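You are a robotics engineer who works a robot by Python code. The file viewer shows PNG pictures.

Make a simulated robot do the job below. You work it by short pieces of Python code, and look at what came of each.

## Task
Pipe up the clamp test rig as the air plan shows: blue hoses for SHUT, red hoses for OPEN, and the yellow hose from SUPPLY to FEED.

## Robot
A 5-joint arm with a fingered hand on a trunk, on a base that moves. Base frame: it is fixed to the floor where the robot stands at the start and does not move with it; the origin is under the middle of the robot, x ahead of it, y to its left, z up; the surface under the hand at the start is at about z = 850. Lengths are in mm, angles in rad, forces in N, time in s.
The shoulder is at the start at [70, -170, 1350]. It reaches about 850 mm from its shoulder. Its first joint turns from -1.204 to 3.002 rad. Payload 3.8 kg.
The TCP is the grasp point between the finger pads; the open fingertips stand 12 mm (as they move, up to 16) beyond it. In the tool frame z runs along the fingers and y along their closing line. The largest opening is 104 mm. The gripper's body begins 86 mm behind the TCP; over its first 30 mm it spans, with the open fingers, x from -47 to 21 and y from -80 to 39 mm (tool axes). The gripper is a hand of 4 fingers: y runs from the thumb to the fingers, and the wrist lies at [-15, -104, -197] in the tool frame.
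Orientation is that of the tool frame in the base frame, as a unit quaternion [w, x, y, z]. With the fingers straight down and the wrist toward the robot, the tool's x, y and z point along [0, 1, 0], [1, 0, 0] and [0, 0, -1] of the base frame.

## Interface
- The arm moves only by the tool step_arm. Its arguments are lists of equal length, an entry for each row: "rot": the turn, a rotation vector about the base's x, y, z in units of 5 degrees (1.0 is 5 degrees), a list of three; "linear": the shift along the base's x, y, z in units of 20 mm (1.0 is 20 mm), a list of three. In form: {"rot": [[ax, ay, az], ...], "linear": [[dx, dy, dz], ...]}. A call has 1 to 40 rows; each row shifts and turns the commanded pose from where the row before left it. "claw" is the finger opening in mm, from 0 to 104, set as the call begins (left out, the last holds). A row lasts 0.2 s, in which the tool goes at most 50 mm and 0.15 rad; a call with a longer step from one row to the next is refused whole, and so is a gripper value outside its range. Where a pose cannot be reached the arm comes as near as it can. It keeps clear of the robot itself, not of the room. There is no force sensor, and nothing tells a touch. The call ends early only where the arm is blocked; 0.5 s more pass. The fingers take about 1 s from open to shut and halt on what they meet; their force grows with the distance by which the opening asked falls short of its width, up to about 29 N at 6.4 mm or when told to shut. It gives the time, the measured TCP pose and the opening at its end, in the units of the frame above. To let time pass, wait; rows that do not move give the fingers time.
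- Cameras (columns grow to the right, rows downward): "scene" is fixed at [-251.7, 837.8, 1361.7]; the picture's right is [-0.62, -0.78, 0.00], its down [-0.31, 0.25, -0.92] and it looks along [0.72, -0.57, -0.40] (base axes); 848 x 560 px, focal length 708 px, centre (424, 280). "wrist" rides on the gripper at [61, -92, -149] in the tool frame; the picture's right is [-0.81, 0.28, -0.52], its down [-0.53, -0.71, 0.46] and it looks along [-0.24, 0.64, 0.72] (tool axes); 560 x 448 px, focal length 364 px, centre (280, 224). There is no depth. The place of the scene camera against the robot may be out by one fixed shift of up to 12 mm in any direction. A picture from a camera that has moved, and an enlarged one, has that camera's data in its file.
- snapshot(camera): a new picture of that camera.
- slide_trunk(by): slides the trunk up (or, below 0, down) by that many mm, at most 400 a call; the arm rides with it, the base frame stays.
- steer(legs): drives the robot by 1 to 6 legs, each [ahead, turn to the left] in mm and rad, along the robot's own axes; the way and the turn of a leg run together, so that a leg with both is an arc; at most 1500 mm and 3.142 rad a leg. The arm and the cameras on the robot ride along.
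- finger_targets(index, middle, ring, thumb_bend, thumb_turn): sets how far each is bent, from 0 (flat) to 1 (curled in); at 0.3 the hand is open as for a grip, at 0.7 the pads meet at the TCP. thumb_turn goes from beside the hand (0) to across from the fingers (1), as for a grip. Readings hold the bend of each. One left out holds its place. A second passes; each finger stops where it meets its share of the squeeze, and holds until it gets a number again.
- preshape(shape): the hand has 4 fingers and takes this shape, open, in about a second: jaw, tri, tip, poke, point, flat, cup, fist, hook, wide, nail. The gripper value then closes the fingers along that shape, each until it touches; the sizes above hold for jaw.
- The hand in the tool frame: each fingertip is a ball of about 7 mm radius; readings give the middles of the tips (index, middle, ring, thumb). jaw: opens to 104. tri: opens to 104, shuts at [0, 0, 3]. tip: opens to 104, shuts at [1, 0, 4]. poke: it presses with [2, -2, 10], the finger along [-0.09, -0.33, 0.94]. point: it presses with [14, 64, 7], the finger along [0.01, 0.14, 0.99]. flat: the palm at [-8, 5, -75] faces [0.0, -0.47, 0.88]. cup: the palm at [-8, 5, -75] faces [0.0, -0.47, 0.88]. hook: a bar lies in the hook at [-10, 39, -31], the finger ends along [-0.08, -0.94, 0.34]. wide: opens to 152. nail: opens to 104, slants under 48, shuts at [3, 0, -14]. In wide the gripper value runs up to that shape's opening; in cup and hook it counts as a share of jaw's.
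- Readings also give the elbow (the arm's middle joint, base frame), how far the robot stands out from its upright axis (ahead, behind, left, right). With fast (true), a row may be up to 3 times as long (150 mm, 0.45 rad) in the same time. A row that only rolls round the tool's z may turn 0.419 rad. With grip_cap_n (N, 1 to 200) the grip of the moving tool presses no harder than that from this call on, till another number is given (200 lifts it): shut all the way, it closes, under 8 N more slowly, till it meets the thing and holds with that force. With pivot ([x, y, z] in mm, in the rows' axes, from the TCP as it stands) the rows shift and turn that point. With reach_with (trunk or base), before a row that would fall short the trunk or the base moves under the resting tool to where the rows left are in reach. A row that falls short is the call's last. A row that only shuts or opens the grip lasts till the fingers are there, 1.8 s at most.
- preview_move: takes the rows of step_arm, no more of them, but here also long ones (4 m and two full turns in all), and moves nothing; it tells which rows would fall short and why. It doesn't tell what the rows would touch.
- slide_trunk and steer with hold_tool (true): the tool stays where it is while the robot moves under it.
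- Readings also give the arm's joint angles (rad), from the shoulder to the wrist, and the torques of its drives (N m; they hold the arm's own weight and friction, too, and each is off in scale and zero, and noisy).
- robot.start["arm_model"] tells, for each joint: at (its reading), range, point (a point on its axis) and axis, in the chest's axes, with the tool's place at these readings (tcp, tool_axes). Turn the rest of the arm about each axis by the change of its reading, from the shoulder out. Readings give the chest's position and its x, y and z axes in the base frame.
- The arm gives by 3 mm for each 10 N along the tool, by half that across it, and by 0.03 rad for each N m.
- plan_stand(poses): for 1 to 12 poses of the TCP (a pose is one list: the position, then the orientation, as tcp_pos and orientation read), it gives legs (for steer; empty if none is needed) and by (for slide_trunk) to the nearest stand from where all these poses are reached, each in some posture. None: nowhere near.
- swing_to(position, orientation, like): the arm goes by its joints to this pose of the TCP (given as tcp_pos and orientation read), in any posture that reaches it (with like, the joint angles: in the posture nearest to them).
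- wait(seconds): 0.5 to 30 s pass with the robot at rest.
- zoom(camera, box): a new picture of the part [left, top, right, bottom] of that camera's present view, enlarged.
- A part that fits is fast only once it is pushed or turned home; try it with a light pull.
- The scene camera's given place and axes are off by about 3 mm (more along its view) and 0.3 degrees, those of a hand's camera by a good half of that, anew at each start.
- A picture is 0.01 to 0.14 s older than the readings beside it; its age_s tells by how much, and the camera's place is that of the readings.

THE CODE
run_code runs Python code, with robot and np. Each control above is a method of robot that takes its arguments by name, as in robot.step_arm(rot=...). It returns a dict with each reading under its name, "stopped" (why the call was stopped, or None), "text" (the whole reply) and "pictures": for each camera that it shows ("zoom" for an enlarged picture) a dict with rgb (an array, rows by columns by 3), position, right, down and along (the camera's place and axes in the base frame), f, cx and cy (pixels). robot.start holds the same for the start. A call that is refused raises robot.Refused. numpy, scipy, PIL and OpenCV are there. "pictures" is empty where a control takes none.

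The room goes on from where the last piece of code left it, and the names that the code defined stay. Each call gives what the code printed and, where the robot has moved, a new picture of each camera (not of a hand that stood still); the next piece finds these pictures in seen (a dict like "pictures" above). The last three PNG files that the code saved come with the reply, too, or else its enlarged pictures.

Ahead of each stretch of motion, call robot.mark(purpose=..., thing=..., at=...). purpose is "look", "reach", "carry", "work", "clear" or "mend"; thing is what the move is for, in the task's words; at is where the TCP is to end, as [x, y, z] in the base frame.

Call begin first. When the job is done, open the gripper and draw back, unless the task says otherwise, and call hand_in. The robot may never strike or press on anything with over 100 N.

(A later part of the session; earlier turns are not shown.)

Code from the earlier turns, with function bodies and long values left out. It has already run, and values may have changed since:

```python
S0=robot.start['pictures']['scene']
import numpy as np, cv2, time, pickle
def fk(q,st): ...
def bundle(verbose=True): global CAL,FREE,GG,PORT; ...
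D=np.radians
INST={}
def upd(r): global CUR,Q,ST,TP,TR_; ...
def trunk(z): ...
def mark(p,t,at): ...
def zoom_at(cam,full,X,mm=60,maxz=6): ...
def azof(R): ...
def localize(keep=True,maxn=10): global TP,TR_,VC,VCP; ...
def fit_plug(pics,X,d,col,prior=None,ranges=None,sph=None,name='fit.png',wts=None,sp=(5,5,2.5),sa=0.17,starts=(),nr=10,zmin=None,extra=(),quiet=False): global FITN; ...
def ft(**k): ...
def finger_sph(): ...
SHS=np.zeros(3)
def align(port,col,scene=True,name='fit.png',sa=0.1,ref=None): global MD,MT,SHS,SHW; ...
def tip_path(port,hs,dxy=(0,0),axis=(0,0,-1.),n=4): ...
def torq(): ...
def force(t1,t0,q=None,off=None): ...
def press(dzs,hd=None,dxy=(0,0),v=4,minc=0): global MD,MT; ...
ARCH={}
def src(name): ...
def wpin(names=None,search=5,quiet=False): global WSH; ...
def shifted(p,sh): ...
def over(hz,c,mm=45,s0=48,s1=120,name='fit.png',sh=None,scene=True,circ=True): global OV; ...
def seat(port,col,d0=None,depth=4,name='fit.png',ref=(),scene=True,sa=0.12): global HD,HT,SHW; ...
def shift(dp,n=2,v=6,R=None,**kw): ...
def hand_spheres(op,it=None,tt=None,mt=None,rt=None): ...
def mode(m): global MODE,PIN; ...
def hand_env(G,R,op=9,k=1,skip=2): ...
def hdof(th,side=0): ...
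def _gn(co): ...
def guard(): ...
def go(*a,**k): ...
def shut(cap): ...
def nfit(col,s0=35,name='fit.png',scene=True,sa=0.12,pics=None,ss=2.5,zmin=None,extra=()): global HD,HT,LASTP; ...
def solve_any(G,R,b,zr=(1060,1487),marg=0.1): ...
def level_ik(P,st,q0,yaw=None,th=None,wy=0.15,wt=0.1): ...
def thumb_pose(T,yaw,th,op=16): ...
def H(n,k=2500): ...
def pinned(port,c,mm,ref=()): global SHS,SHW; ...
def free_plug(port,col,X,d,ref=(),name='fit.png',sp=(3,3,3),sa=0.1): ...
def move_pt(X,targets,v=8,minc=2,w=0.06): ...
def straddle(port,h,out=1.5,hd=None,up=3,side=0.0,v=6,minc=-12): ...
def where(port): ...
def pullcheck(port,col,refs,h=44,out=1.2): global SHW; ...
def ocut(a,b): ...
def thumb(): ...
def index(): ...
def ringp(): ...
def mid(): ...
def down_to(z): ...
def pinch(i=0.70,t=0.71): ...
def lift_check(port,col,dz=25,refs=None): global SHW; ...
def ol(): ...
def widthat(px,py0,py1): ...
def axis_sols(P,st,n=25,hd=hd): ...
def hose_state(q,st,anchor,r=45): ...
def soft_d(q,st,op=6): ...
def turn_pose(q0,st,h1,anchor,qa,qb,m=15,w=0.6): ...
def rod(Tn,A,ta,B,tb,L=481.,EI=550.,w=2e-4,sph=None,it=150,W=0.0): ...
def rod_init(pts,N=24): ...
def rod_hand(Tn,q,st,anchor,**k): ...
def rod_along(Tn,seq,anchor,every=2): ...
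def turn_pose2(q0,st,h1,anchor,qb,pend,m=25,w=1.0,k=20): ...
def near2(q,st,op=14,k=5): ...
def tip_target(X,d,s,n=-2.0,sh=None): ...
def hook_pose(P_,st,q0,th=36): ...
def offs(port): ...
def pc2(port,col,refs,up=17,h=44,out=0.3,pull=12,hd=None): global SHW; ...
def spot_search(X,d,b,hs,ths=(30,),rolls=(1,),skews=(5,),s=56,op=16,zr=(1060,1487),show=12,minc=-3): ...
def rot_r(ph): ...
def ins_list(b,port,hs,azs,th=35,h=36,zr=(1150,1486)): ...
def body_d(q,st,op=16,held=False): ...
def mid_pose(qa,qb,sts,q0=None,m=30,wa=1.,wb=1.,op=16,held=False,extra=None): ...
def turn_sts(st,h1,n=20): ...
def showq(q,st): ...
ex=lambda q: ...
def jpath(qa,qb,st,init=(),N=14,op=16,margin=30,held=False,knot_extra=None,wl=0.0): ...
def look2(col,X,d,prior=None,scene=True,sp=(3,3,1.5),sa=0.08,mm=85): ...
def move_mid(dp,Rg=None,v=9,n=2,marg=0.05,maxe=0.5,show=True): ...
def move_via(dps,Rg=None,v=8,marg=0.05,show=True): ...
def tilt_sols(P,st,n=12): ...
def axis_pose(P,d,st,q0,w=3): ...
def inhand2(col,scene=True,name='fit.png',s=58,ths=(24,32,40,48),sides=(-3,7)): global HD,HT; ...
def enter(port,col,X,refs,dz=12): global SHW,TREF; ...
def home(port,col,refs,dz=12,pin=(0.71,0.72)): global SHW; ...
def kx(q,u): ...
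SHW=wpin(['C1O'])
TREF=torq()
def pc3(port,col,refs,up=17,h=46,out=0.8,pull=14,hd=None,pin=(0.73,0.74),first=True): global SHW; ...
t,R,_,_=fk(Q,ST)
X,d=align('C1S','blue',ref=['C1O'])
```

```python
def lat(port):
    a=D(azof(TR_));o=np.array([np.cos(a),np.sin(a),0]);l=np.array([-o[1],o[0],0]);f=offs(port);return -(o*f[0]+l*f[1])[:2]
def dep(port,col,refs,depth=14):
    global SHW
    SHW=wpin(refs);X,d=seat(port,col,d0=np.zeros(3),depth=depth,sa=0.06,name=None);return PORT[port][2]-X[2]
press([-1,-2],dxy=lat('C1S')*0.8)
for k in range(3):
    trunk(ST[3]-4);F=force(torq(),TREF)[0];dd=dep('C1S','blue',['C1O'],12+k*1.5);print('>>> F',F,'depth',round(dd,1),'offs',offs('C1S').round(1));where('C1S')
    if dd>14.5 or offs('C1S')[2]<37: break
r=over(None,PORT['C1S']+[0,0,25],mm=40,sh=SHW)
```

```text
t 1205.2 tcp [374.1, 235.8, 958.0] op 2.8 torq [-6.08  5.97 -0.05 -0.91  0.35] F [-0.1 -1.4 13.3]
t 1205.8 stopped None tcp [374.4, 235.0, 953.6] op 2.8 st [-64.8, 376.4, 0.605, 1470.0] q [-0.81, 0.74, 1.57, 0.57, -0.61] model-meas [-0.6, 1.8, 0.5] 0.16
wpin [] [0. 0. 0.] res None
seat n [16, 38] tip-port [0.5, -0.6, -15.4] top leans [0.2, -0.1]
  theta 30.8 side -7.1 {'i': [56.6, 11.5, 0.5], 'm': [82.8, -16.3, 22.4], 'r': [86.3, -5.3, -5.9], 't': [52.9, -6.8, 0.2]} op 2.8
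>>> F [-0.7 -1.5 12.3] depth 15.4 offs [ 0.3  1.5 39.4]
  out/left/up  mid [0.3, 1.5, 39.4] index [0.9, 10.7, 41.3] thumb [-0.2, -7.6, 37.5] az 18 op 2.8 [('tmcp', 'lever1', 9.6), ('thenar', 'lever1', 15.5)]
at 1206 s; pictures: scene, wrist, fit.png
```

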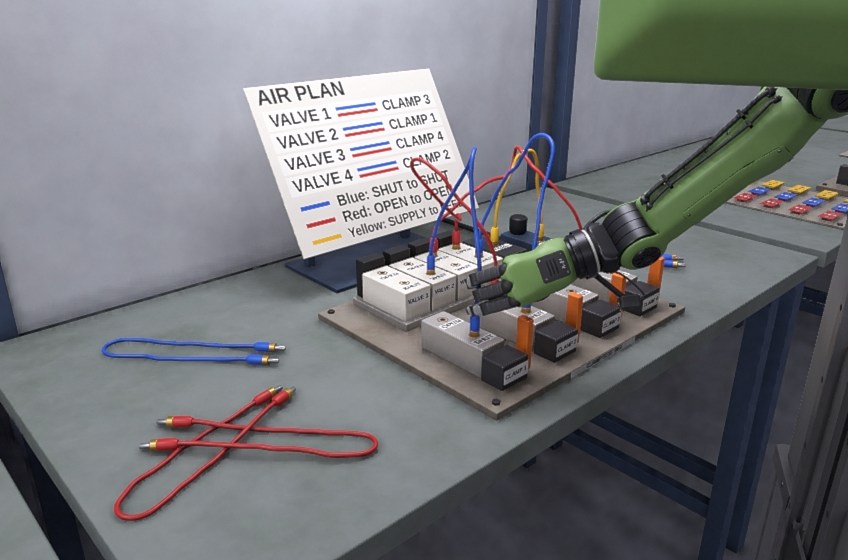

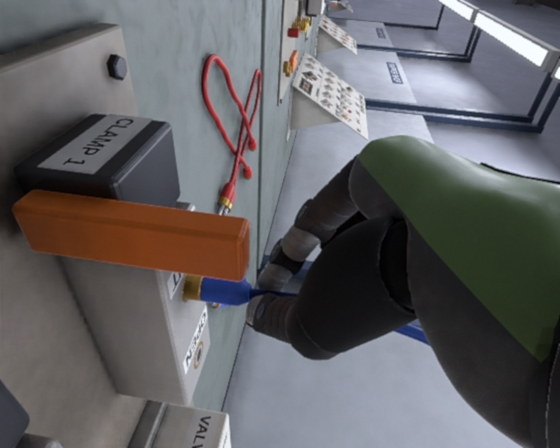

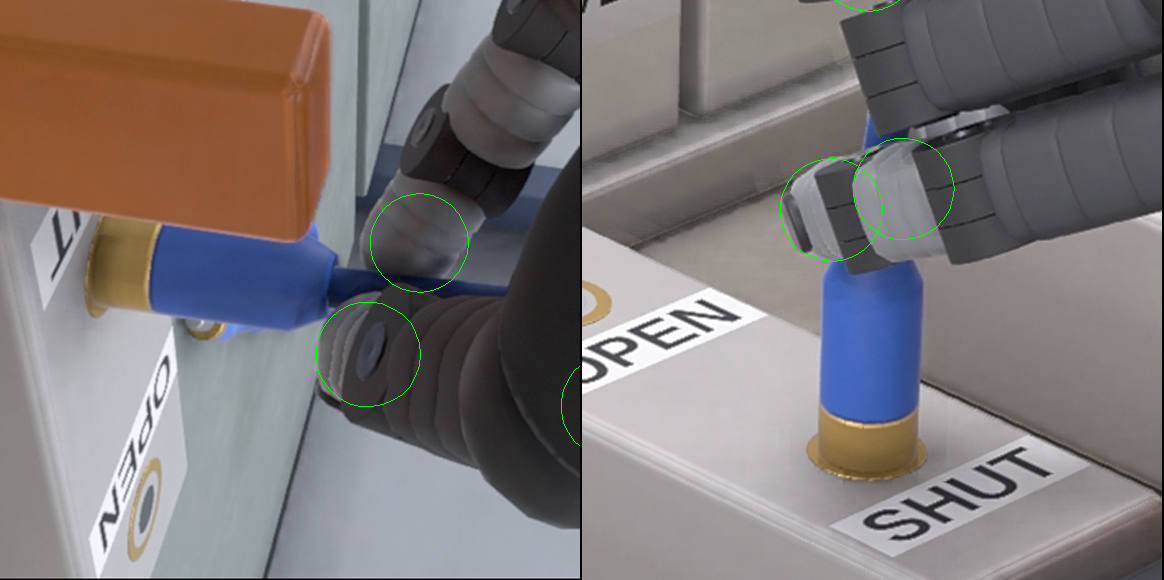

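```python
trunk(ST[3]-4);print('>>> press F',force(torq(),TREF)[0]);SHW=wpin(['C1O']);where('C1S')
mark('work','blue hose plug in CLAMP 1 SHUT, pull check',PORT['C1S']+[0,0,48])
def pullsteps(port,col,refs,steps,fmax=9.0):
    for s in steps:
        trunk(ST[3]+s);F=force(torq(),TREF)[0];dd=dep(port,col,refs,15);print('>>> F',F,'depth',round(dd,1),'offs',offs(port).round(1))
        if dd<14 or F[2]<-fmax: break
pullsteps('C1S','blue',['C1O'],[13,3,3,3])
r=over(None,PORT['C1S']+[0,0,25],mm=40,sh=SHW)
```

```text
t 1206.6 stopped None tcp [374.9, 235.1, 951.8] op 2.4 st [-66.0, 374.1, 0.605, 1465.4] q [-0.81, 0.73, 1.57, 0.57, -0.61] model-meas [-2.0, -0.2, -2.2] 0.15
>>> press F [ 1.  -2.1 16.4]
wpin [] [0. 0. 0.] res None
  out/left/up  mid [2.4, 1.9, 38.1] index [3.0, 10.8, 38.1] thumb [1.7, -7.0, 38.0] az 18 op 2.4 [('tmcp', 'lever1', 5.0), ('thenar', 'lever1', 11.3)]
t 1207.7 stopped None tcp [375.1, 232.0, 959.3] op 2.8 st [-63.7, 374.0, 0.606, 1478.5] q [-0.81, 0.73, 1.56, 0.56, -0.61] model-meas [-0.5, -0.6, 0.3] 0.12
wpin ['C1O'] [-0.1  0.5  0.7] res 0.01
seat n [30, 35] tip-port [-0.3, 0.7, -14.7] top leans [0.9, -1.9]
  theta 31.0 side -4.7 {'i': [59.7, 11.5, -0.5], 'm': [88.5, -17.5, 21.3], 'r': [92.2, -6.0, -6.1], 't': [60.7, -6.7, -0.5]} op 2.8
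>>> F [-1.8  1.  -9.2] depth 14.7 offs [ 1.   0.9 45.6]
at 1208 s; pictures: scene, wrist, fit.png
```

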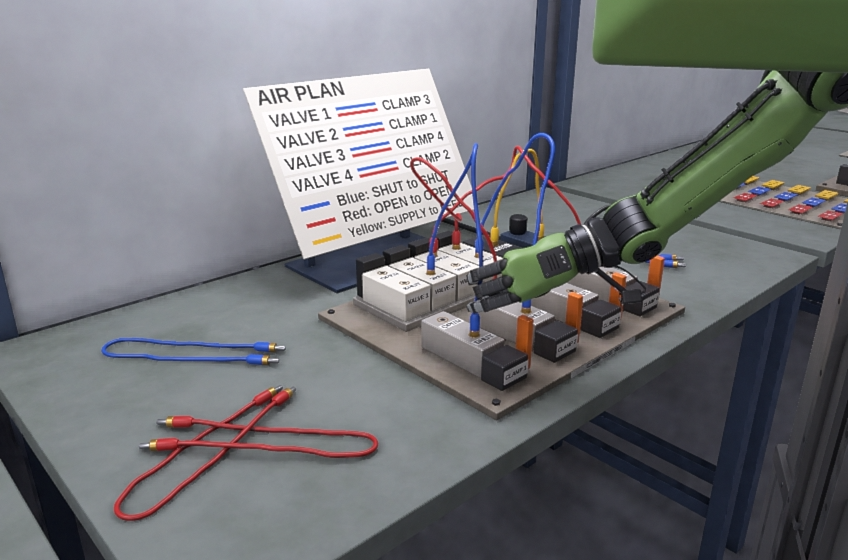

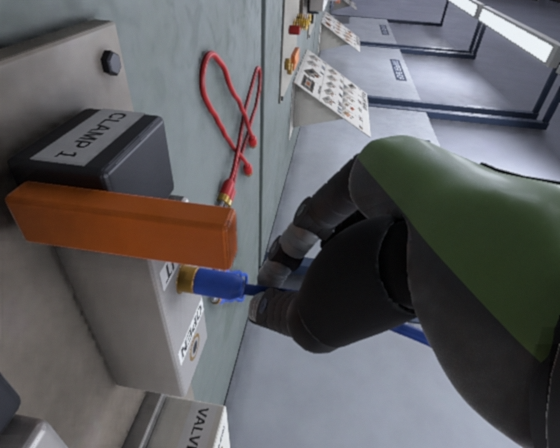

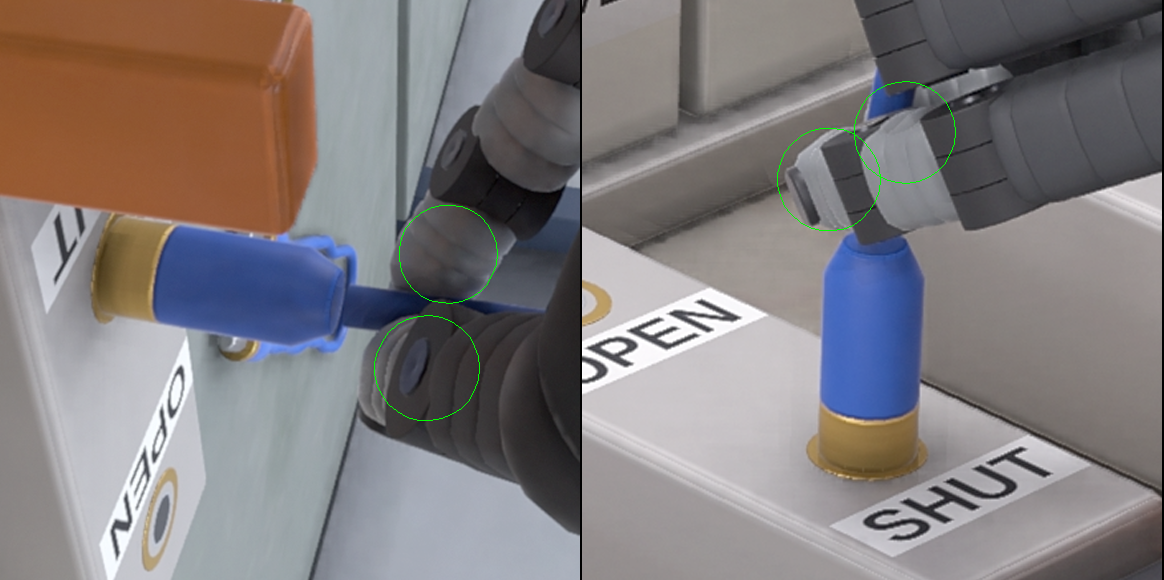

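```python
pullsteps('C1S','blue',['C1O'],[3,3,2.5],fmax=16)
r=over(None,PORT['C1S']+[0,0,25],mm=40,sh=SHW)
```

```text
t 1208.3 stopped None tcp [374.6, 232.0, 963.7] op 2.8 st [-62.7, 374.3, 0.605, 1482.8] q [-0.81, 0.74, 1.56, 0.57, -0.61] model-meas [1.4, -1.1, 0.2] 0.29
wpin ['C1O'] [ 0.1 -0.2  0. ] res 0.0
seat n [38, 38] tip-port [0.1, -0.1, -12.6] top leans [0.3, -0.2]
  theta 31.1 side -6.7 {'i': [61.7, 9.9, -0.2], 'm': [89.6, -20.0, 21.5], 'r': [93.6, -8.7, -5.9], 't': [62.2, -8.3, -0.2]} op 2.8
>>> F [ -0.6   1.3 -10.8] depth 12.6 offs [ 0.5  0.4 49.3]
at 1208 s; pictures: scene, wrist, fit.png
```

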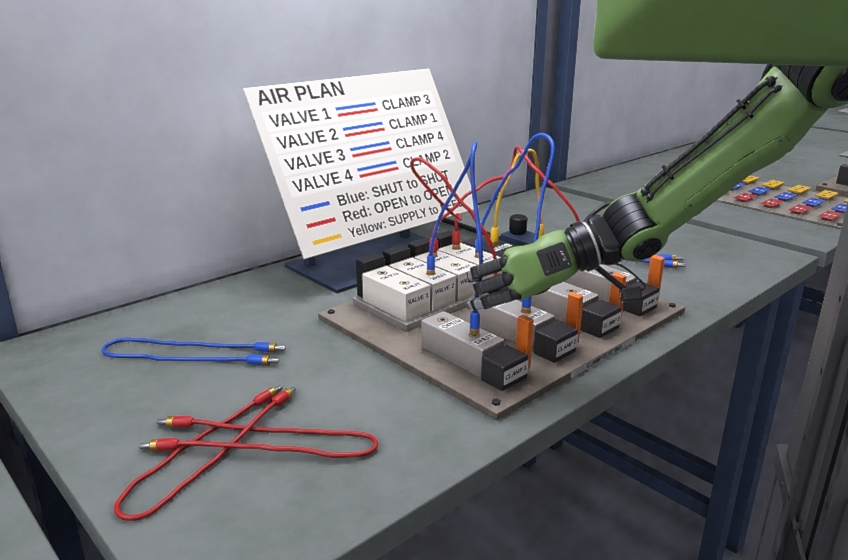

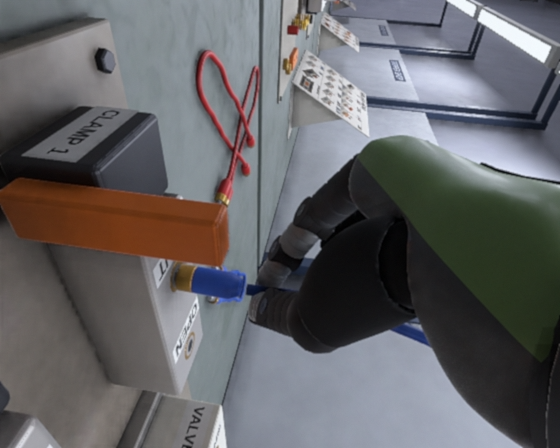

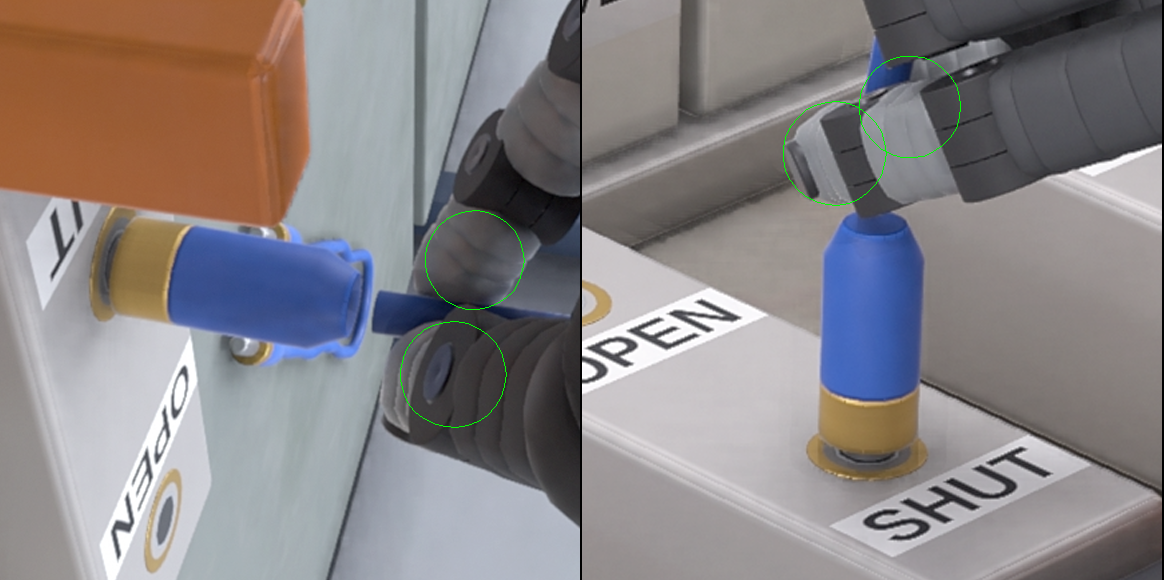

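```python
mark('mend','blue hose plug, lift clear of CLAMP 1 SHUT',PORT['C1S']+[0,0,72])
pinch(0.742,0.752)
X=PORT['C1S']+[0,0,-12.6]
move_pt(X,[X+[0,0,8],X+[0,0,16],X+[0,0,22]],v=8)
X,d=inhand2('blue',scene=True)
X,d=align('C1S','blue',ref=['C1O'])
```

```text
{'index': 0.742, 'thumb_bend': 0.752, 'thumb_turn': 0.965} t 1209.4 fingers op 2.9 bend [0.68, 0.86, 0.75, 0.7, 1.0] [[7.6, 10.4, 3.5], [-9.3, -14.4, -30.3], [-25.7, -2.7, -8.2], [5.1, -7.4, 3.1]] 
   pinch op 3.2 apart 17.4
t 1211.2 az 24 op 2.8 clear 20
t 1211.2 n [53, 65] tip [375.6, 231.5, 921.6] yaw/pitch -76 -88.0 | theta 31.1 side -8.9 op 2.8 s/y/deep {'i': [58.9, 10.1, -1.4], 'm': [85.5, -19.0, -21.8], 'r': [89.9, -8.2, 5.7], 't': [58.2, -7.2, -1.4]}
t 1211.2 n [58, 66] tip [374.6, 232.5, 922.0] yaw/pitch -77 -88.1 | theta 31.1 side -8.9 op 2.8 s/y/deep {'i': [58.4, 8.9, -0.8], 'm': [85.0, -20.1, -21.3], 'r': [89.4, -9.4, 6.2], 't': [57.7, -8.4, -0.8]}
   cam shifts [[-1.2, 0.7, 0.4], [0.0, 0.1, -0.0]] tip-port [0.62, -2.61, 13.53] tilt [0.4, -1.9]
at 1211 s; pictures: scene, wrist, fit.png
```

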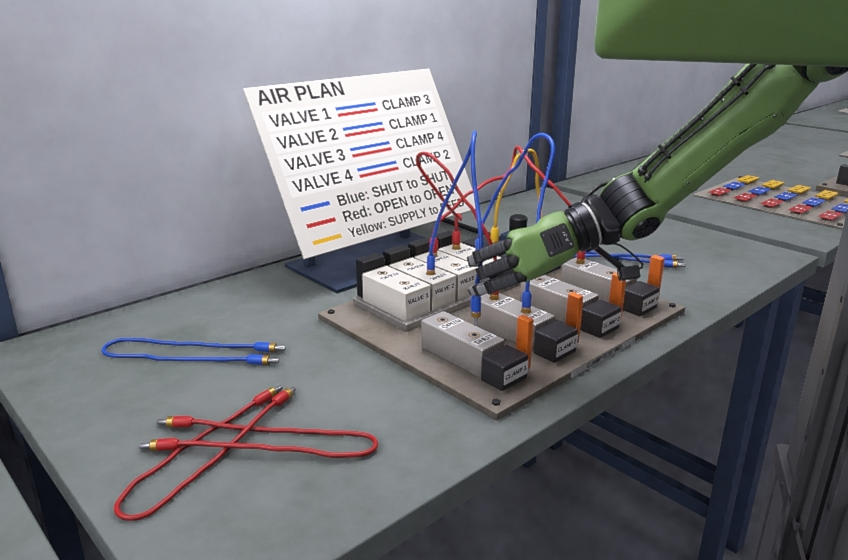

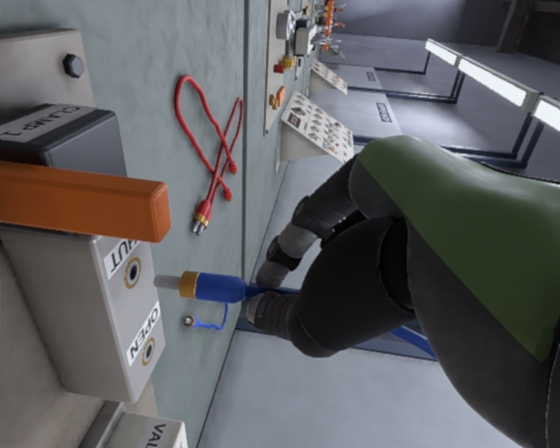

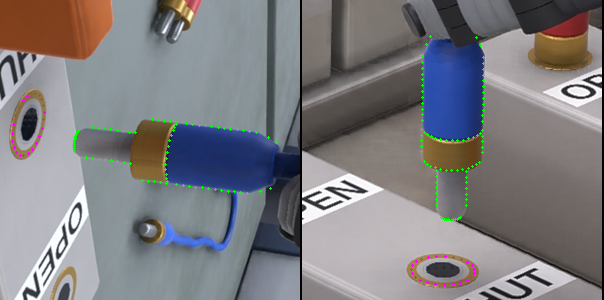

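```python
def insert(port,col,refs,hs=(9,5.0),dz=13):
    """from a few mm over the port: line up, enter, press most of the way"""
    go(tip_path(port,list(hs)),v=7,w=0.05,acc=4,v1=3,quiet=True)
    X,d=align(port,col,ref=refs)
    if np.linalg.norm((X-PORT[port])[:2])<2.0 and abs(d[2])>0.995:
        enter(port,col,X,refs,dz=dz);return True
    return False
def finish(port,col,refs,hmin=37,n=3,step=4):
    press([-1,-2],dxy=lat(port)*0.8)
    for k in range(n):
        trunk(ST[3]-step);F=force(torq(),TREF)[0];dd=dep(port,col,refs,12+k*1.5);print('>>> F',F,'depth',round(dd,1),'offs',offs(port).round(1));where(port)
        if dd>14.6 or offs(port)[2]<hmin: break
    return dd
mark('mend','blue hose plug into CLAMP 1 SHUT again',PORT['C1S']+[0,0,42])
if insert('C1S','blue',['C1O']):
    if offs('C1S')[2]<50: finish('C1S','blue',['C1O'])
r=over(None,PORT['C1S']+[0,0,25],mm=40,sh=SHW)
```

```text
t 1212.2 n [50, 71] tip [373.9, 234.5, 913.1] yaw/pitch -70 -89.4 | theta 31.1 side -9.5 op 2.8 s/y/deep {'i': [57.9, 9.3, 0.5], 'm': [84.8, -19.0, -20.2], 'r': [89.3, -8.8, 7.5], 't': [57.6, -7.3, 0.5]}
   cam shifts [[1.1, -0.6, 1.5], [0.0, 0.1, -0.0]] tip-port [-0.11, -0.54, 4.65] tilt [0.2, -0.6]
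t 1213.1 az 20 op 2.8 clear 24
wpin ['C1O'] [ 0.4 -0.2  0.7] res 0.01
seat n [43, 61] tip-port [0.3, 0.6, -1.2] top leans [-0.4, 0.7]
  theta 31.1 side -9.8 {'i': [57.1, 9.0, 0.2], 'm': [83.9, -20.1, 19.9], 'r': [88.5, -9.1, -7.5], 't': [56.8, -7.7, -0.4]} op 2.8
  out/left/up  mid [0.6, 1.9, 55.7] index [1.1, 10.2, 55.8] thumb [0.1, -6.5, 55.7] az 20 op 2.8 [('tmcp', 'lever1', 24.7), ('tip_', 'lever1', 28.6)]
t 1214.0 stopped None tcp [375.0, 236.0, 960.0] op 2.7 st [-64.6, 375.3, 0.605, 1467.0] q [-0.81, 0.76, 1.56, 0.62, -0.58] model-meas [-0.7, 0.9, -1.8] 0.13
F [-0.3 -1.9 11.9] 2.7
wpin [] [0. 0. 0.] res None
seat n [12, 46] tip-port [-0.7, 0.3, -8.6] top leans [-1.6, 3.7]
  theta 31.3 side -13.2 {'i': [54.7, 7.3, -1.0], 'm': [79.8, -23.4, 18.7], 'r': [84.9, -12.6, -8.7], 't': [54.3, -9.8, -2.7]} op 2.7
  out/left/up  mid [1.0, 2.9, 45.9] index [1.0, 11.5, 45.5] thumb [1.1, -5.6, 46.3] az 21 op 2.7 [('tmcp', 'lever1', 12.8), ('thenar', 'lever1', 18.6)]
t 1214.9 tcp [374.2, 235.0, 957.2] op 2.7 torq [-5.91  6.35 -0.3  -1.01  0.29] F [-0.8  0.2 11.4]
t 1215.4 stopped None tcp [374.0, 234.0, 952.9] op 2.7 st [-64.9, 375.0, 0.605, 1462.7] q [-0.81, 0.75, 1.55, 0.62, -0.58] model-meas [0.1, 0.2, -0.5] 0.07
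wpin [] [0. 0. 0.] res None
seat n [30, 19] tip-port [0.0, 0.7, -15.2] top leans [-1.7, 0.3]
  theta 32.5 side -10.0 {'i': [53.7, 8.6, 0.4], 'm': [81.4, -20.5, 19.6], 'r': [84.8, -9.6, -8.1], 't': [54.2, -8.5, -1.5]} op 2.7
>>> F [-1.4 -1.3 11.6] depth 15.2 offs [-0.6  1.4 38.8]
  out/left/up  mid [-0.6, 1.4, 38.8] index [-0.7, 10.0, 38.4] thumb [-0.6, -7.2, 39.1] az 21 op 2.7 [('tmcp', 'lever1', 7.8), ('thenar', 'lever1', 13.7)]
at 1215 s; pictures: scene, wrist, fit.png
```

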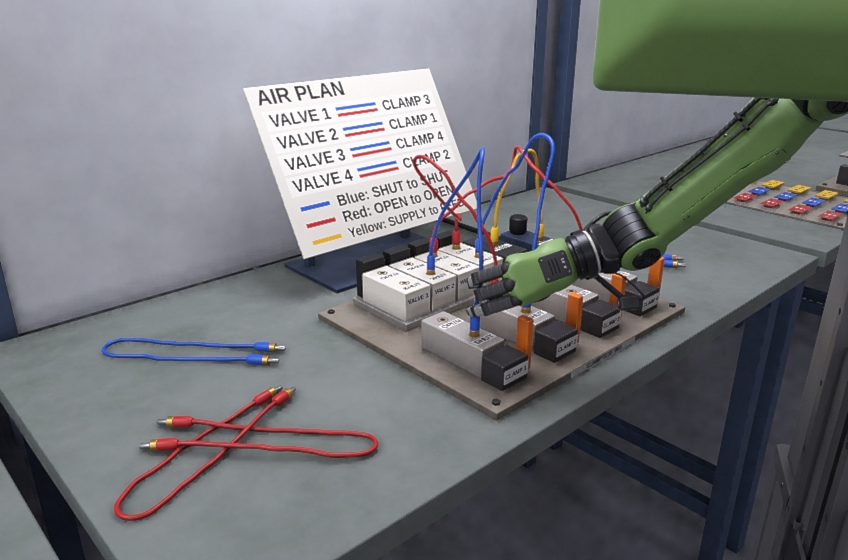

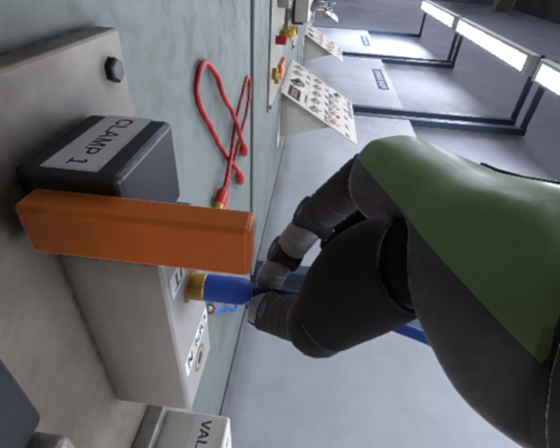

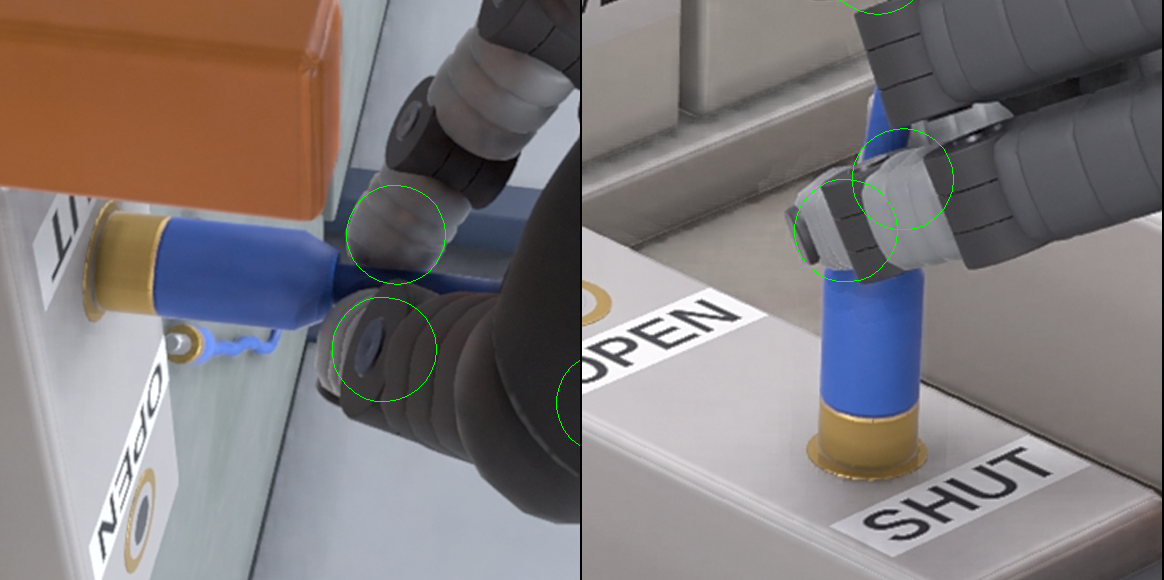

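```python
trunk(ST[3]-4);F=force(torq(),TREF)[0];print('>>> press F',F);SHW=wpin(['C1O']);where('C1S')
mark('work','blue hose plug in CLAMP 1 SHUT, light pull',PORT['C1S']+[0,0,46])
pullsteps('C1S','blue',['C1O'],[(F[2]+5.0)/2.1])
r=over(None,PORT['C1S']+[0,0,25],mm=40,sh=SHW)
```

```text
t 1216.3 stopped None tcp [373.3, 234.4, 950.6] op 2.7 st [-66.1, 375.6, 0.605, 1460.2] q [-0.81, 0.75, 1.55, 0.62, -0.58] model-meas [-0.6, 0.9, -1.1] 0.07
>>> press F [ 1.2 -2.  17.4]
wpin [] [0. 0. 0.] res None
  out/left/up  mid [-0.7, 3.1, 37.0] index [-0.7, 11.5, 36.8] thumb [-0.7, -5.4, 37.1] az 20 op 2.7 [('tmcp', 'lever1', 4.1), ('thenar', 'lever1', 10.3)]
t 1217.2 stopped None tcp [377.1, 232.2, 955.9] op 2.5 st [-62.3, 374.1, 0.606, 1470.4] q [-0.81, 0.75, 1.55, 0.62, -0.58] model-meas [-0.3, -0.7, 1.4] 0.18
wpin [] [0. 0. 0.] res None
seat n [15, 37] tip-port [-0.3, 0.4, -14.0] top leans [-1.0, 0.3]
  theta 32.2 side -9.4 {'i': [56.3, 8.4, -3.7], 'm': [83.2, -21.7, 16.3], 'r': [86.7, -11.6, -10.2], 't': [55.7, -10.2, -3.0]} op 2.5
>>> F [-0.1  1.1 -3.7] depth 14.0 offs [ 2.3 -0.1 42. ]
at 1217 s; pictures: scene, wrist, fit.png
```

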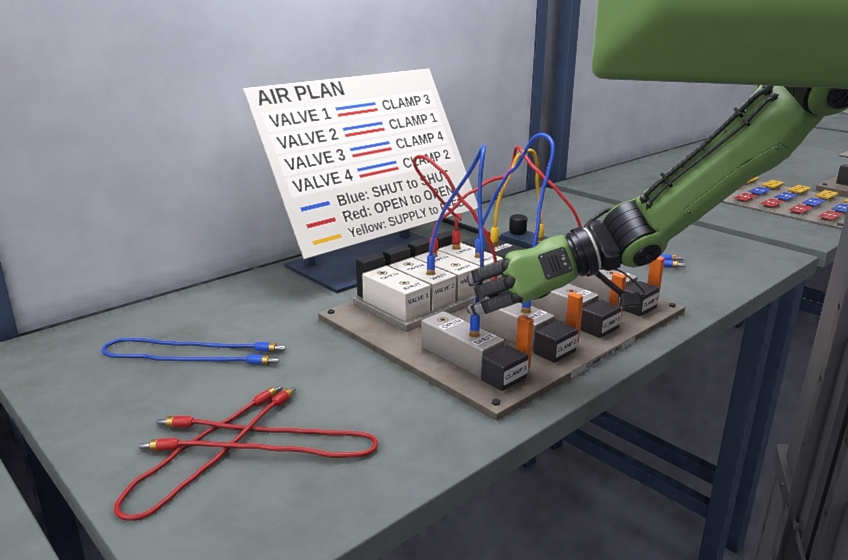

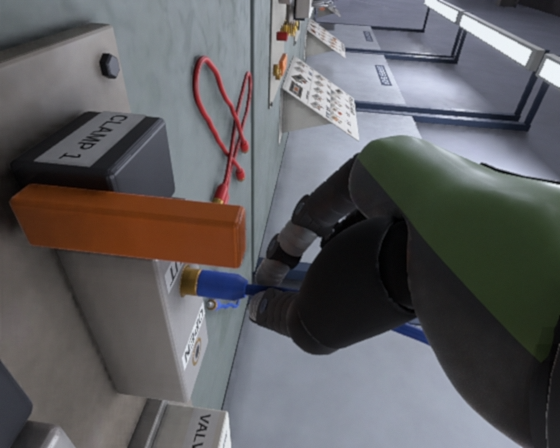

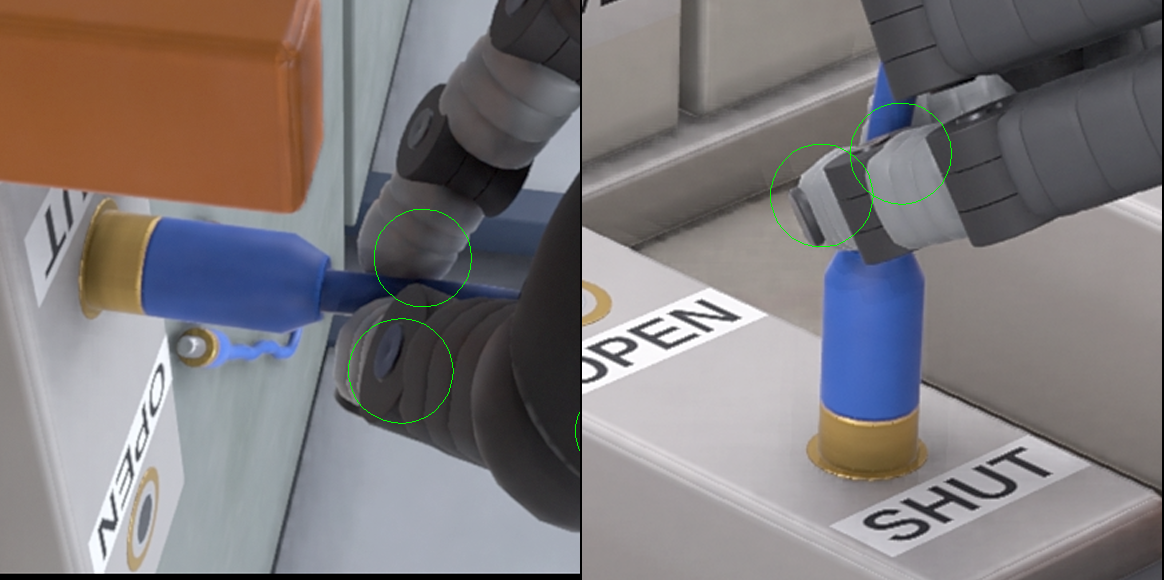

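```python
def sdepth(port,col,show=False):
    """depth of a seated plug from the fixed camera alone"""
    P=PORT[port];p=shifted(zoom_at('scene',S0,P+[0,0,22],75),SHS);d=np.array([0,0,-1.])
    def prior(X,d): return list((X-P)[:2]/0.3)
    X,d=fit_plug([p],P+d*15,d,col,prior,None,finger_sph(),'fit.png' if show else None,sp=(1,1,3),sa=0.03,zmin=P[2],quiet=True)
    return round(float(P[2]-X[2]),2),FITN
print(sdepth('C1S','blue'))
trunk(ST[3]+1.6);print(force(torq(),TREF)[0],sdepth('C1S','blue'))
for n in ['spot_search','pick_search','stands_for','jpath','plan_path','gosafe','move_mid','move_via','tip_target','add_soft','set_soft','build_env','drive','best_legs','look2','flatfit']:
    try:
        print(src(n)[1]); print('-----')
    except Exception as e: print(n,e)
```

```text
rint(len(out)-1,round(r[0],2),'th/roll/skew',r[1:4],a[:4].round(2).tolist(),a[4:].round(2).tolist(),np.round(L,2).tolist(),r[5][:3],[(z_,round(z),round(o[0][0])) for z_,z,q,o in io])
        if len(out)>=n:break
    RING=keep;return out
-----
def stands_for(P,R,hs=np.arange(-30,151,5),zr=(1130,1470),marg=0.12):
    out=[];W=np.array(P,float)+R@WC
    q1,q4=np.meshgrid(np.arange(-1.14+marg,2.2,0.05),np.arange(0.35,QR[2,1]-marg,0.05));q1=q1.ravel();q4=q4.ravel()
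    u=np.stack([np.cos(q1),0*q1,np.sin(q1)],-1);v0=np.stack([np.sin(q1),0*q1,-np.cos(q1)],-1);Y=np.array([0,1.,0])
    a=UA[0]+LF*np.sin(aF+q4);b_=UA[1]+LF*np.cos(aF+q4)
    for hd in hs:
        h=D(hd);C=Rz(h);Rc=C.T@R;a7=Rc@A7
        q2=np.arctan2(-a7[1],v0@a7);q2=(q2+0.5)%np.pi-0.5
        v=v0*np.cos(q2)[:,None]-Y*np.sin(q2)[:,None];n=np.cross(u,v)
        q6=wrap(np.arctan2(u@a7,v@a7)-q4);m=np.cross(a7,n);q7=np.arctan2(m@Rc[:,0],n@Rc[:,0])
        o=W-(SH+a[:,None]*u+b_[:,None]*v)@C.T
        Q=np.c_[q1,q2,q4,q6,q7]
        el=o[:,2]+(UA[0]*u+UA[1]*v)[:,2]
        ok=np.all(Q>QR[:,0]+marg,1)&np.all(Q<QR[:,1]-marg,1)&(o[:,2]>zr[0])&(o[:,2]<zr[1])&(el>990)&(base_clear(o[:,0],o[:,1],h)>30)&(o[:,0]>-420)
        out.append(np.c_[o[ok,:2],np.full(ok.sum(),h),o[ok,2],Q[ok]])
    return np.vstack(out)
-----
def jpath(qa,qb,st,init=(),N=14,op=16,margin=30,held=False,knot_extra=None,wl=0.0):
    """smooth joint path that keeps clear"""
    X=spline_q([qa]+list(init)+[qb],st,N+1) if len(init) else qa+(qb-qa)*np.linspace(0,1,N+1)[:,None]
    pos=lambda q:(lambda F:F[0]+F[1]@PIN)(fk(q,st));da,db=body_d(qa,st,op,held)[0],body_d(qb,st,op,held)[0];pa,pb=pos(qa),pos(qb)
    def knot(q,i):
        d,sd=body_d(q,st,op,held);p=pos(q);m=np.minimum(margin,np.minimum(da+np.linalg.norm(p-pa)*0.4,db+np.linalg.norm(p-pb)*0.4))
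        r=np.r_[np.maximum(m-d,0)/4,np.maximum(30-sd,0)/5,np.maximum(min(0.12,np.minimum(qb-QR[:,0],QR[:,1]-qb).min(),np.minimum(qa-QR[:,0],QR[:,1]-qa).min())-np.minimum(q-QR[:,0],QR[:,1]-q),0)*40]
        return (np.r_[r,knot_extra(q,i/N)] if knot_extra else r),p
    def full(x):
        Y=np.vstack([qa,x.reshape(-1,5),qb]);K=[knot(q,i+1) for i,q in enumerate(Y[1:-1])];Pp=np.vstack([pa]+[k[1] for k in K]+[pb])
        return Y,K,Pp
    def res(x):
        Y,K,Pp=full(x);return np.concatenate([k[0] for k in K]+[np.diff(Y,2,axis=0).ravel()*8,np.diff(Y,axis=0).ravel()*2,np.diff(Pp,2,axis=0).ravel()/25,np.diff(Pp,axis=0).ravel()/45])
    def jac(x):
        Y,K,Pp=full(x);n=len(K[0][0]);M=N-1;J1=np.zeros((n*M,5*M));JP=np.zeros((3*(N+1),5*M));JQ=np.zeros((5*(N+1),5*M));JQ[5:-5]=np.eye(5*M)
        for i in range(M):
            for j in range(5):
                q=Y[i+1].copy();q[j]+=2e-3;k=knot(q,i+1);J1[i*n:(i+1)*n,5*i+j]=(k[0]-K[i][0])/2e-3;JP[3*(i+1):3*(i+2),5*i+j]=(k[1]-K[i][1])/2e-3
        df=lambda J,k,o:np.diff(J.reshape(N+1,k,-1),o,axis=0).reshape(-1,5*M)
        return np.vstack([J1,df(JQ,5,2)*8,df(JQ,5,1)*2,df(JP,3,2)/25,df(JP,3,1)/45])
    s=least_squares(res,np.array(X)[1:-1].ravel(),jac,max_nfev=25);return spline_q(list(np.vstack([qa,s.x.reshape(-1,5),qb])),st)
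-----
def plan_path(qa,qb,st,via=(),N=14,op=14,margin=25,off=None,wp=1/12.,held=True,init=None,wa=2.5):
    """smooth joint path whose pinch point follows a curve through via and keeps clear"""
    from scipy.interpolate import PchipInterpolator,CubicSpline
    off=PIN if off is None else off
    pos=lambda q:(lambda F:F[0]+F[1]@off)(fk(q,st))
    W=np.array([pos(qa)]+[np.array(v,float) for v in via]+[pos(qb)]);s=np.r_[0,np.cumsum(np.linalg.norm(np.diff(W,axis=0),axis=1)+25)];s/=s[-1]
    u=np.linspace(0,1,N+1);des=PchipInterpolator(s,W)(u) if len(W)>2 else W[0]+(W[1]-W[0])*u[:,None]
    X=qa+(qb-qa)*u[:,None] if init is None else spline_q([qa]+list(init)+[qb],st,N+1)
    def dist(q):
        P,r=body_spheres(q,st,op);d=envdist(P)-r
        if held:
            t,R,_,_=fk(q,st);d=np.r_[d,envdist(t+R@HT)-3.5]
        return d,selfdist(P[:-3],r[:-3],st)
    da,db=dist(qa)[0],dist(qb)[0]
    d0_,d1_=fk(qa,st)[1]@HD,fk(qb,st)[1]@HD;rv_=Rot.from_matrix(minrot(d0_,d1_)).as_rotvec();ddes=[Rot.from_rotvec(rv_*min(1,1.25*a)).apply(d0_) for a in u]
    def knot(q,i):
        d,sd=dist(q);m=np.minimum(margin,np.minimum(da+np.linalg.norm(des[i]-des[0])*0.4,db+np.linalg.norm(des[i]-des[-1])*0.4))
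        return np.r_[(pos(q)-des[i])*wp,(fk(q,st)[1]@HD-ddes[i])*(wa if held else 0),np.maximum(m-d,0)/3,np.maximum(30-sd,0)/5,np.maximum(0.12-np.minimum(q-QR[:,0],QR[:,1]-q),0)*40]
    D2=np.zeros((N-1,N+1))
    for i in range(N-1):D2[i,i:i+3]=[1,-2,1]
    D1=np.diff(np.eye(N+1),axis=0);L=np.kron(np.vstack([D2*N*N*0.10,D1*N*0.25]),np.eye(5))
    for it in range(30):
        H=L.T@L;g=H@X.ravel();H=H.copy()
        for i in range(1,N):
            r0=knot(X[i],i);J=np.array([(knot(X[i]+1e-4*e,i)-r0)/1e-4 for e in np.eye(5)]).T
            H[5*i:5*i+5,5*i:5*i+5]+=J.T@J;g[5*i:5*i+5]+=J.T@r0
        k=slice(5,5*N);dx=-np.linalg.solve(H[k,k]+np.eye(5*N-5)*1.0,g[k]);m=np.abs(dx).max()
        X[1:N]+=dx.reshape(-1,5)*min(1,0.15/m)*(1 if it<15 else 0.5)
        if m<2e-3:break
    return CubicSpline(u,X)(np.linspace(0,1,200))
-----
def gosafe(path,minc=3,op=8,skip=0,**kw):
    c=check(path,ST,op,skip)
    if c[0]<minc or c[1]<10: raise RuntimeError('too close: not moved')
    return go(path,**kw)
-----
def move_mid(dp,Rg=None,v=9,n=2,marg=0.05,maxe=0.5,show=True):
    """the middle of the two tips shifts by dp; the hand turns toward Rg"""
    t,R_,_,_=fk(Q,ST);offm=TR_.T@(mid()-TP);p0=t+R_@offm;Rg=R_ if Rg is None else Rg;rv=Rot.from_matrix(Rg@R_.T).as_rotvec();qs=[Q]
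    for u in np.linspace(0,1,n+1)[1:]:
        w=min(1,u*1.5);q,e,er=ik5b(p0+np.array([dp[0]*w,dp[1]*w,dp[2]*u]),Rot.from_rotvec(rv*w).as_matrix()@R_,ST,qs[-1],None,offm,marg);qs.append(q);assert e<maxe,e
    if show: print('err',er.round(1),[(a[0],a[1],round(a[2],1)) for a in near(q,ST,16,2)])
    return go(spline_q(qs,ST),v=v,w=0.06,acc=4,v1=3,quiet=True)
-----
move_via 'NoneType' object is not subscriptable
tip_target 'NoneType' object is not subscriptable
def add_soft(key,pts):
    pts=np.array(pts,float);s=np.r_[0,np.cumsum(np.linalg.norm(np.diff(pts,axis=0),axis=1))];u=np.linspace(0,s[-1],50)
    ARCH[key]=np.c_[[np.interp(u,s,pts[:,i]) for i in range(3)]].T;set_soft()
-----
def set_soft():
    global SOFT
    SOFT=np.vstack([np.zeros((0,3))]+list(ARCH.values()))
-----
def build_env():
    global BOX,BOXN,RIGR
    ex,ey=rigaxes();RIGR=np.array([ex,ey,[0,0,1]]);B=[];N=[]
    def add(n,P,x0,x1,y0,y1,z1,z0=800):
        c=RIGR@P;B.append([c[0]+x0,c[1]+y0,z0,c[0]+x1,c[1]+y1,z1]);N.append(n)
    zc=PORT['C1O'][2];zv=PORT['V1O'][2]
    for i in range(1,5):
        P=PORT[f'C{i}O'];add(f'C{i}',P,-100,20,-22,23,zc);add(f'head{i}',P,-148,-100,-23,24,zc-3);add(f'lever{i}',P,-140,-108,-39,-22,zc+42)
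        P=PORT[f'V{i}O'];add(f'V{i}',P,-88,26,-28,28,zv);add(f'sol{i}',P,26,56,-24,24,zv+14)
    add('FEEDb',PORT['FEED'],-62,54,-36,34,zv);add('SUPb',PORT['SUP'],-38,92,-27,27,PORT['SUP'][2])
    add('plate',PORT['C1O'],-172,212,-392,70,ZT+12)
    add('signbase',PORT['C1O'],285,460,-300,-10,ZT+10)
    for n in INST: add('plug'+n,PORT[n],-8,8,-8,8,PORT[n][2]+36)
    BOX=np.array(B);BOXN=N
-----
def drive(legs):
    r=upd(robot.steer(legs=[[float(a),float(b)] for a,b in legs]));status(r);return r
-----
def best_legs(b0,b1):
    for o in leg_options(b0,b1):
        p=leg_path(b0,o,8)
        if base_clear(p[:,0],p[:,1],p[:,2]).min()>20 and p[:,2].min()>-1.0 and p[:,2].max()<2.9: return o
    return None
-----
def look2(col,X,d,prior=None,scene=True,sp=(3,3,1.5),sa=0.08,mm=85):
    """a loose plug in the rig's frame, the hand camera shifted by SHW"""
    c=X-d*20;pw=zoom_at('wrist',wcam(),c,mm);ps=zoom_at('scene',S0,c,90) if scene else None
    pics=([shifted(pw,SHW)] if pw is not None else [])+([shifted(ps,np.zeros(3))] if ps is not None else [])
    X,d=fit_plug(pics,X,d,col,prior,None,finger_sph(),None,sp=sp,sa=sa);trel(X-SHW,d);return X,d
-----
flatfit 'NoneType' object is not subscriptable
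at 1218 s; pictures: scene, wrist, 2830_zoom.png, 2832_zoom.png
```

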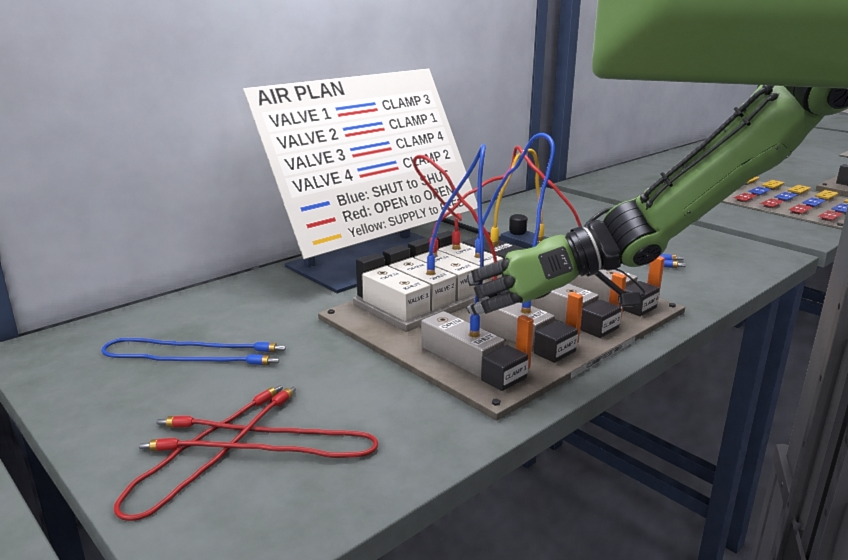

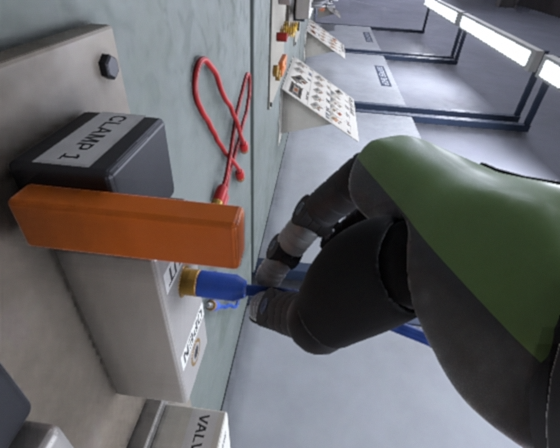

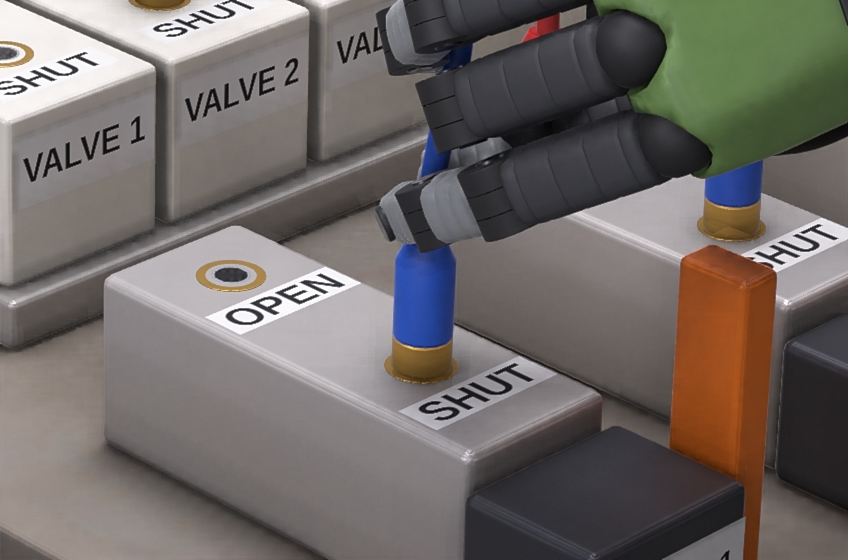

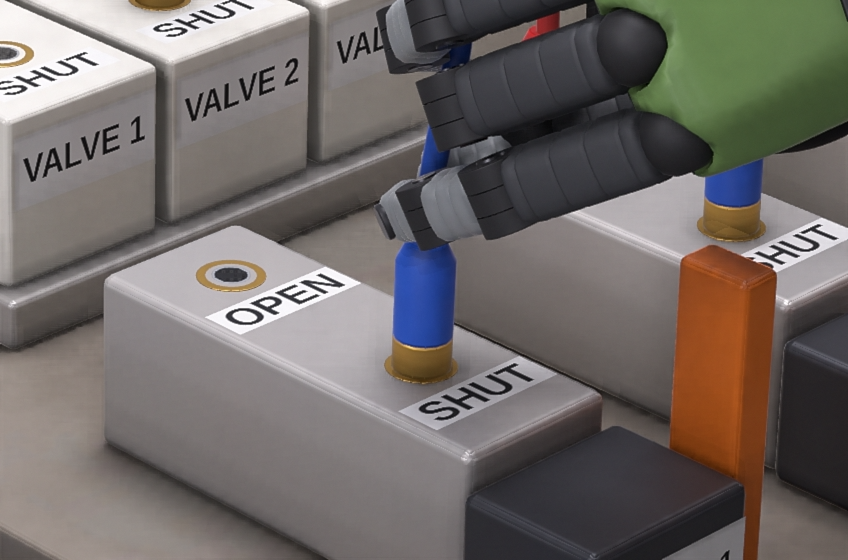

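```python
print(force(torq(),TREF)[0],sdepth('C1S','blue'))
for p in ['V2S','C2S','C2O','V4S']:
    try: print(p,sdepth(p,INST[p]))
    except Exception as e: print(p,e)
print(src('spot_search')[1]);print(src('pick_search')[1][:2200])
print(src('gpose')[1]);print(src('ins_list')[1] if src('ins_list') else None)
print(ARCH.keys())
```

```text
[ 0.5  0.4 -6.2] (15.1, [37])
V2S (14.31, [21])
C2S (13.81, [27])
C2O (11.78, [1])
V4S (14.42, [24])
Traceback (most recent call last):
  File "code689", line 5, in <module>
    print(src('spot_search')[1]);print(src('pick_search')[1][:2200])
          ~~~~~~~~~~~~~~~~~~^^^
TypeError: 'NoneType' object is not subscriptable
at 1218 s; pictures: 2836_zoom.png, 2837_zoom.png, 2838_zoom.png
```

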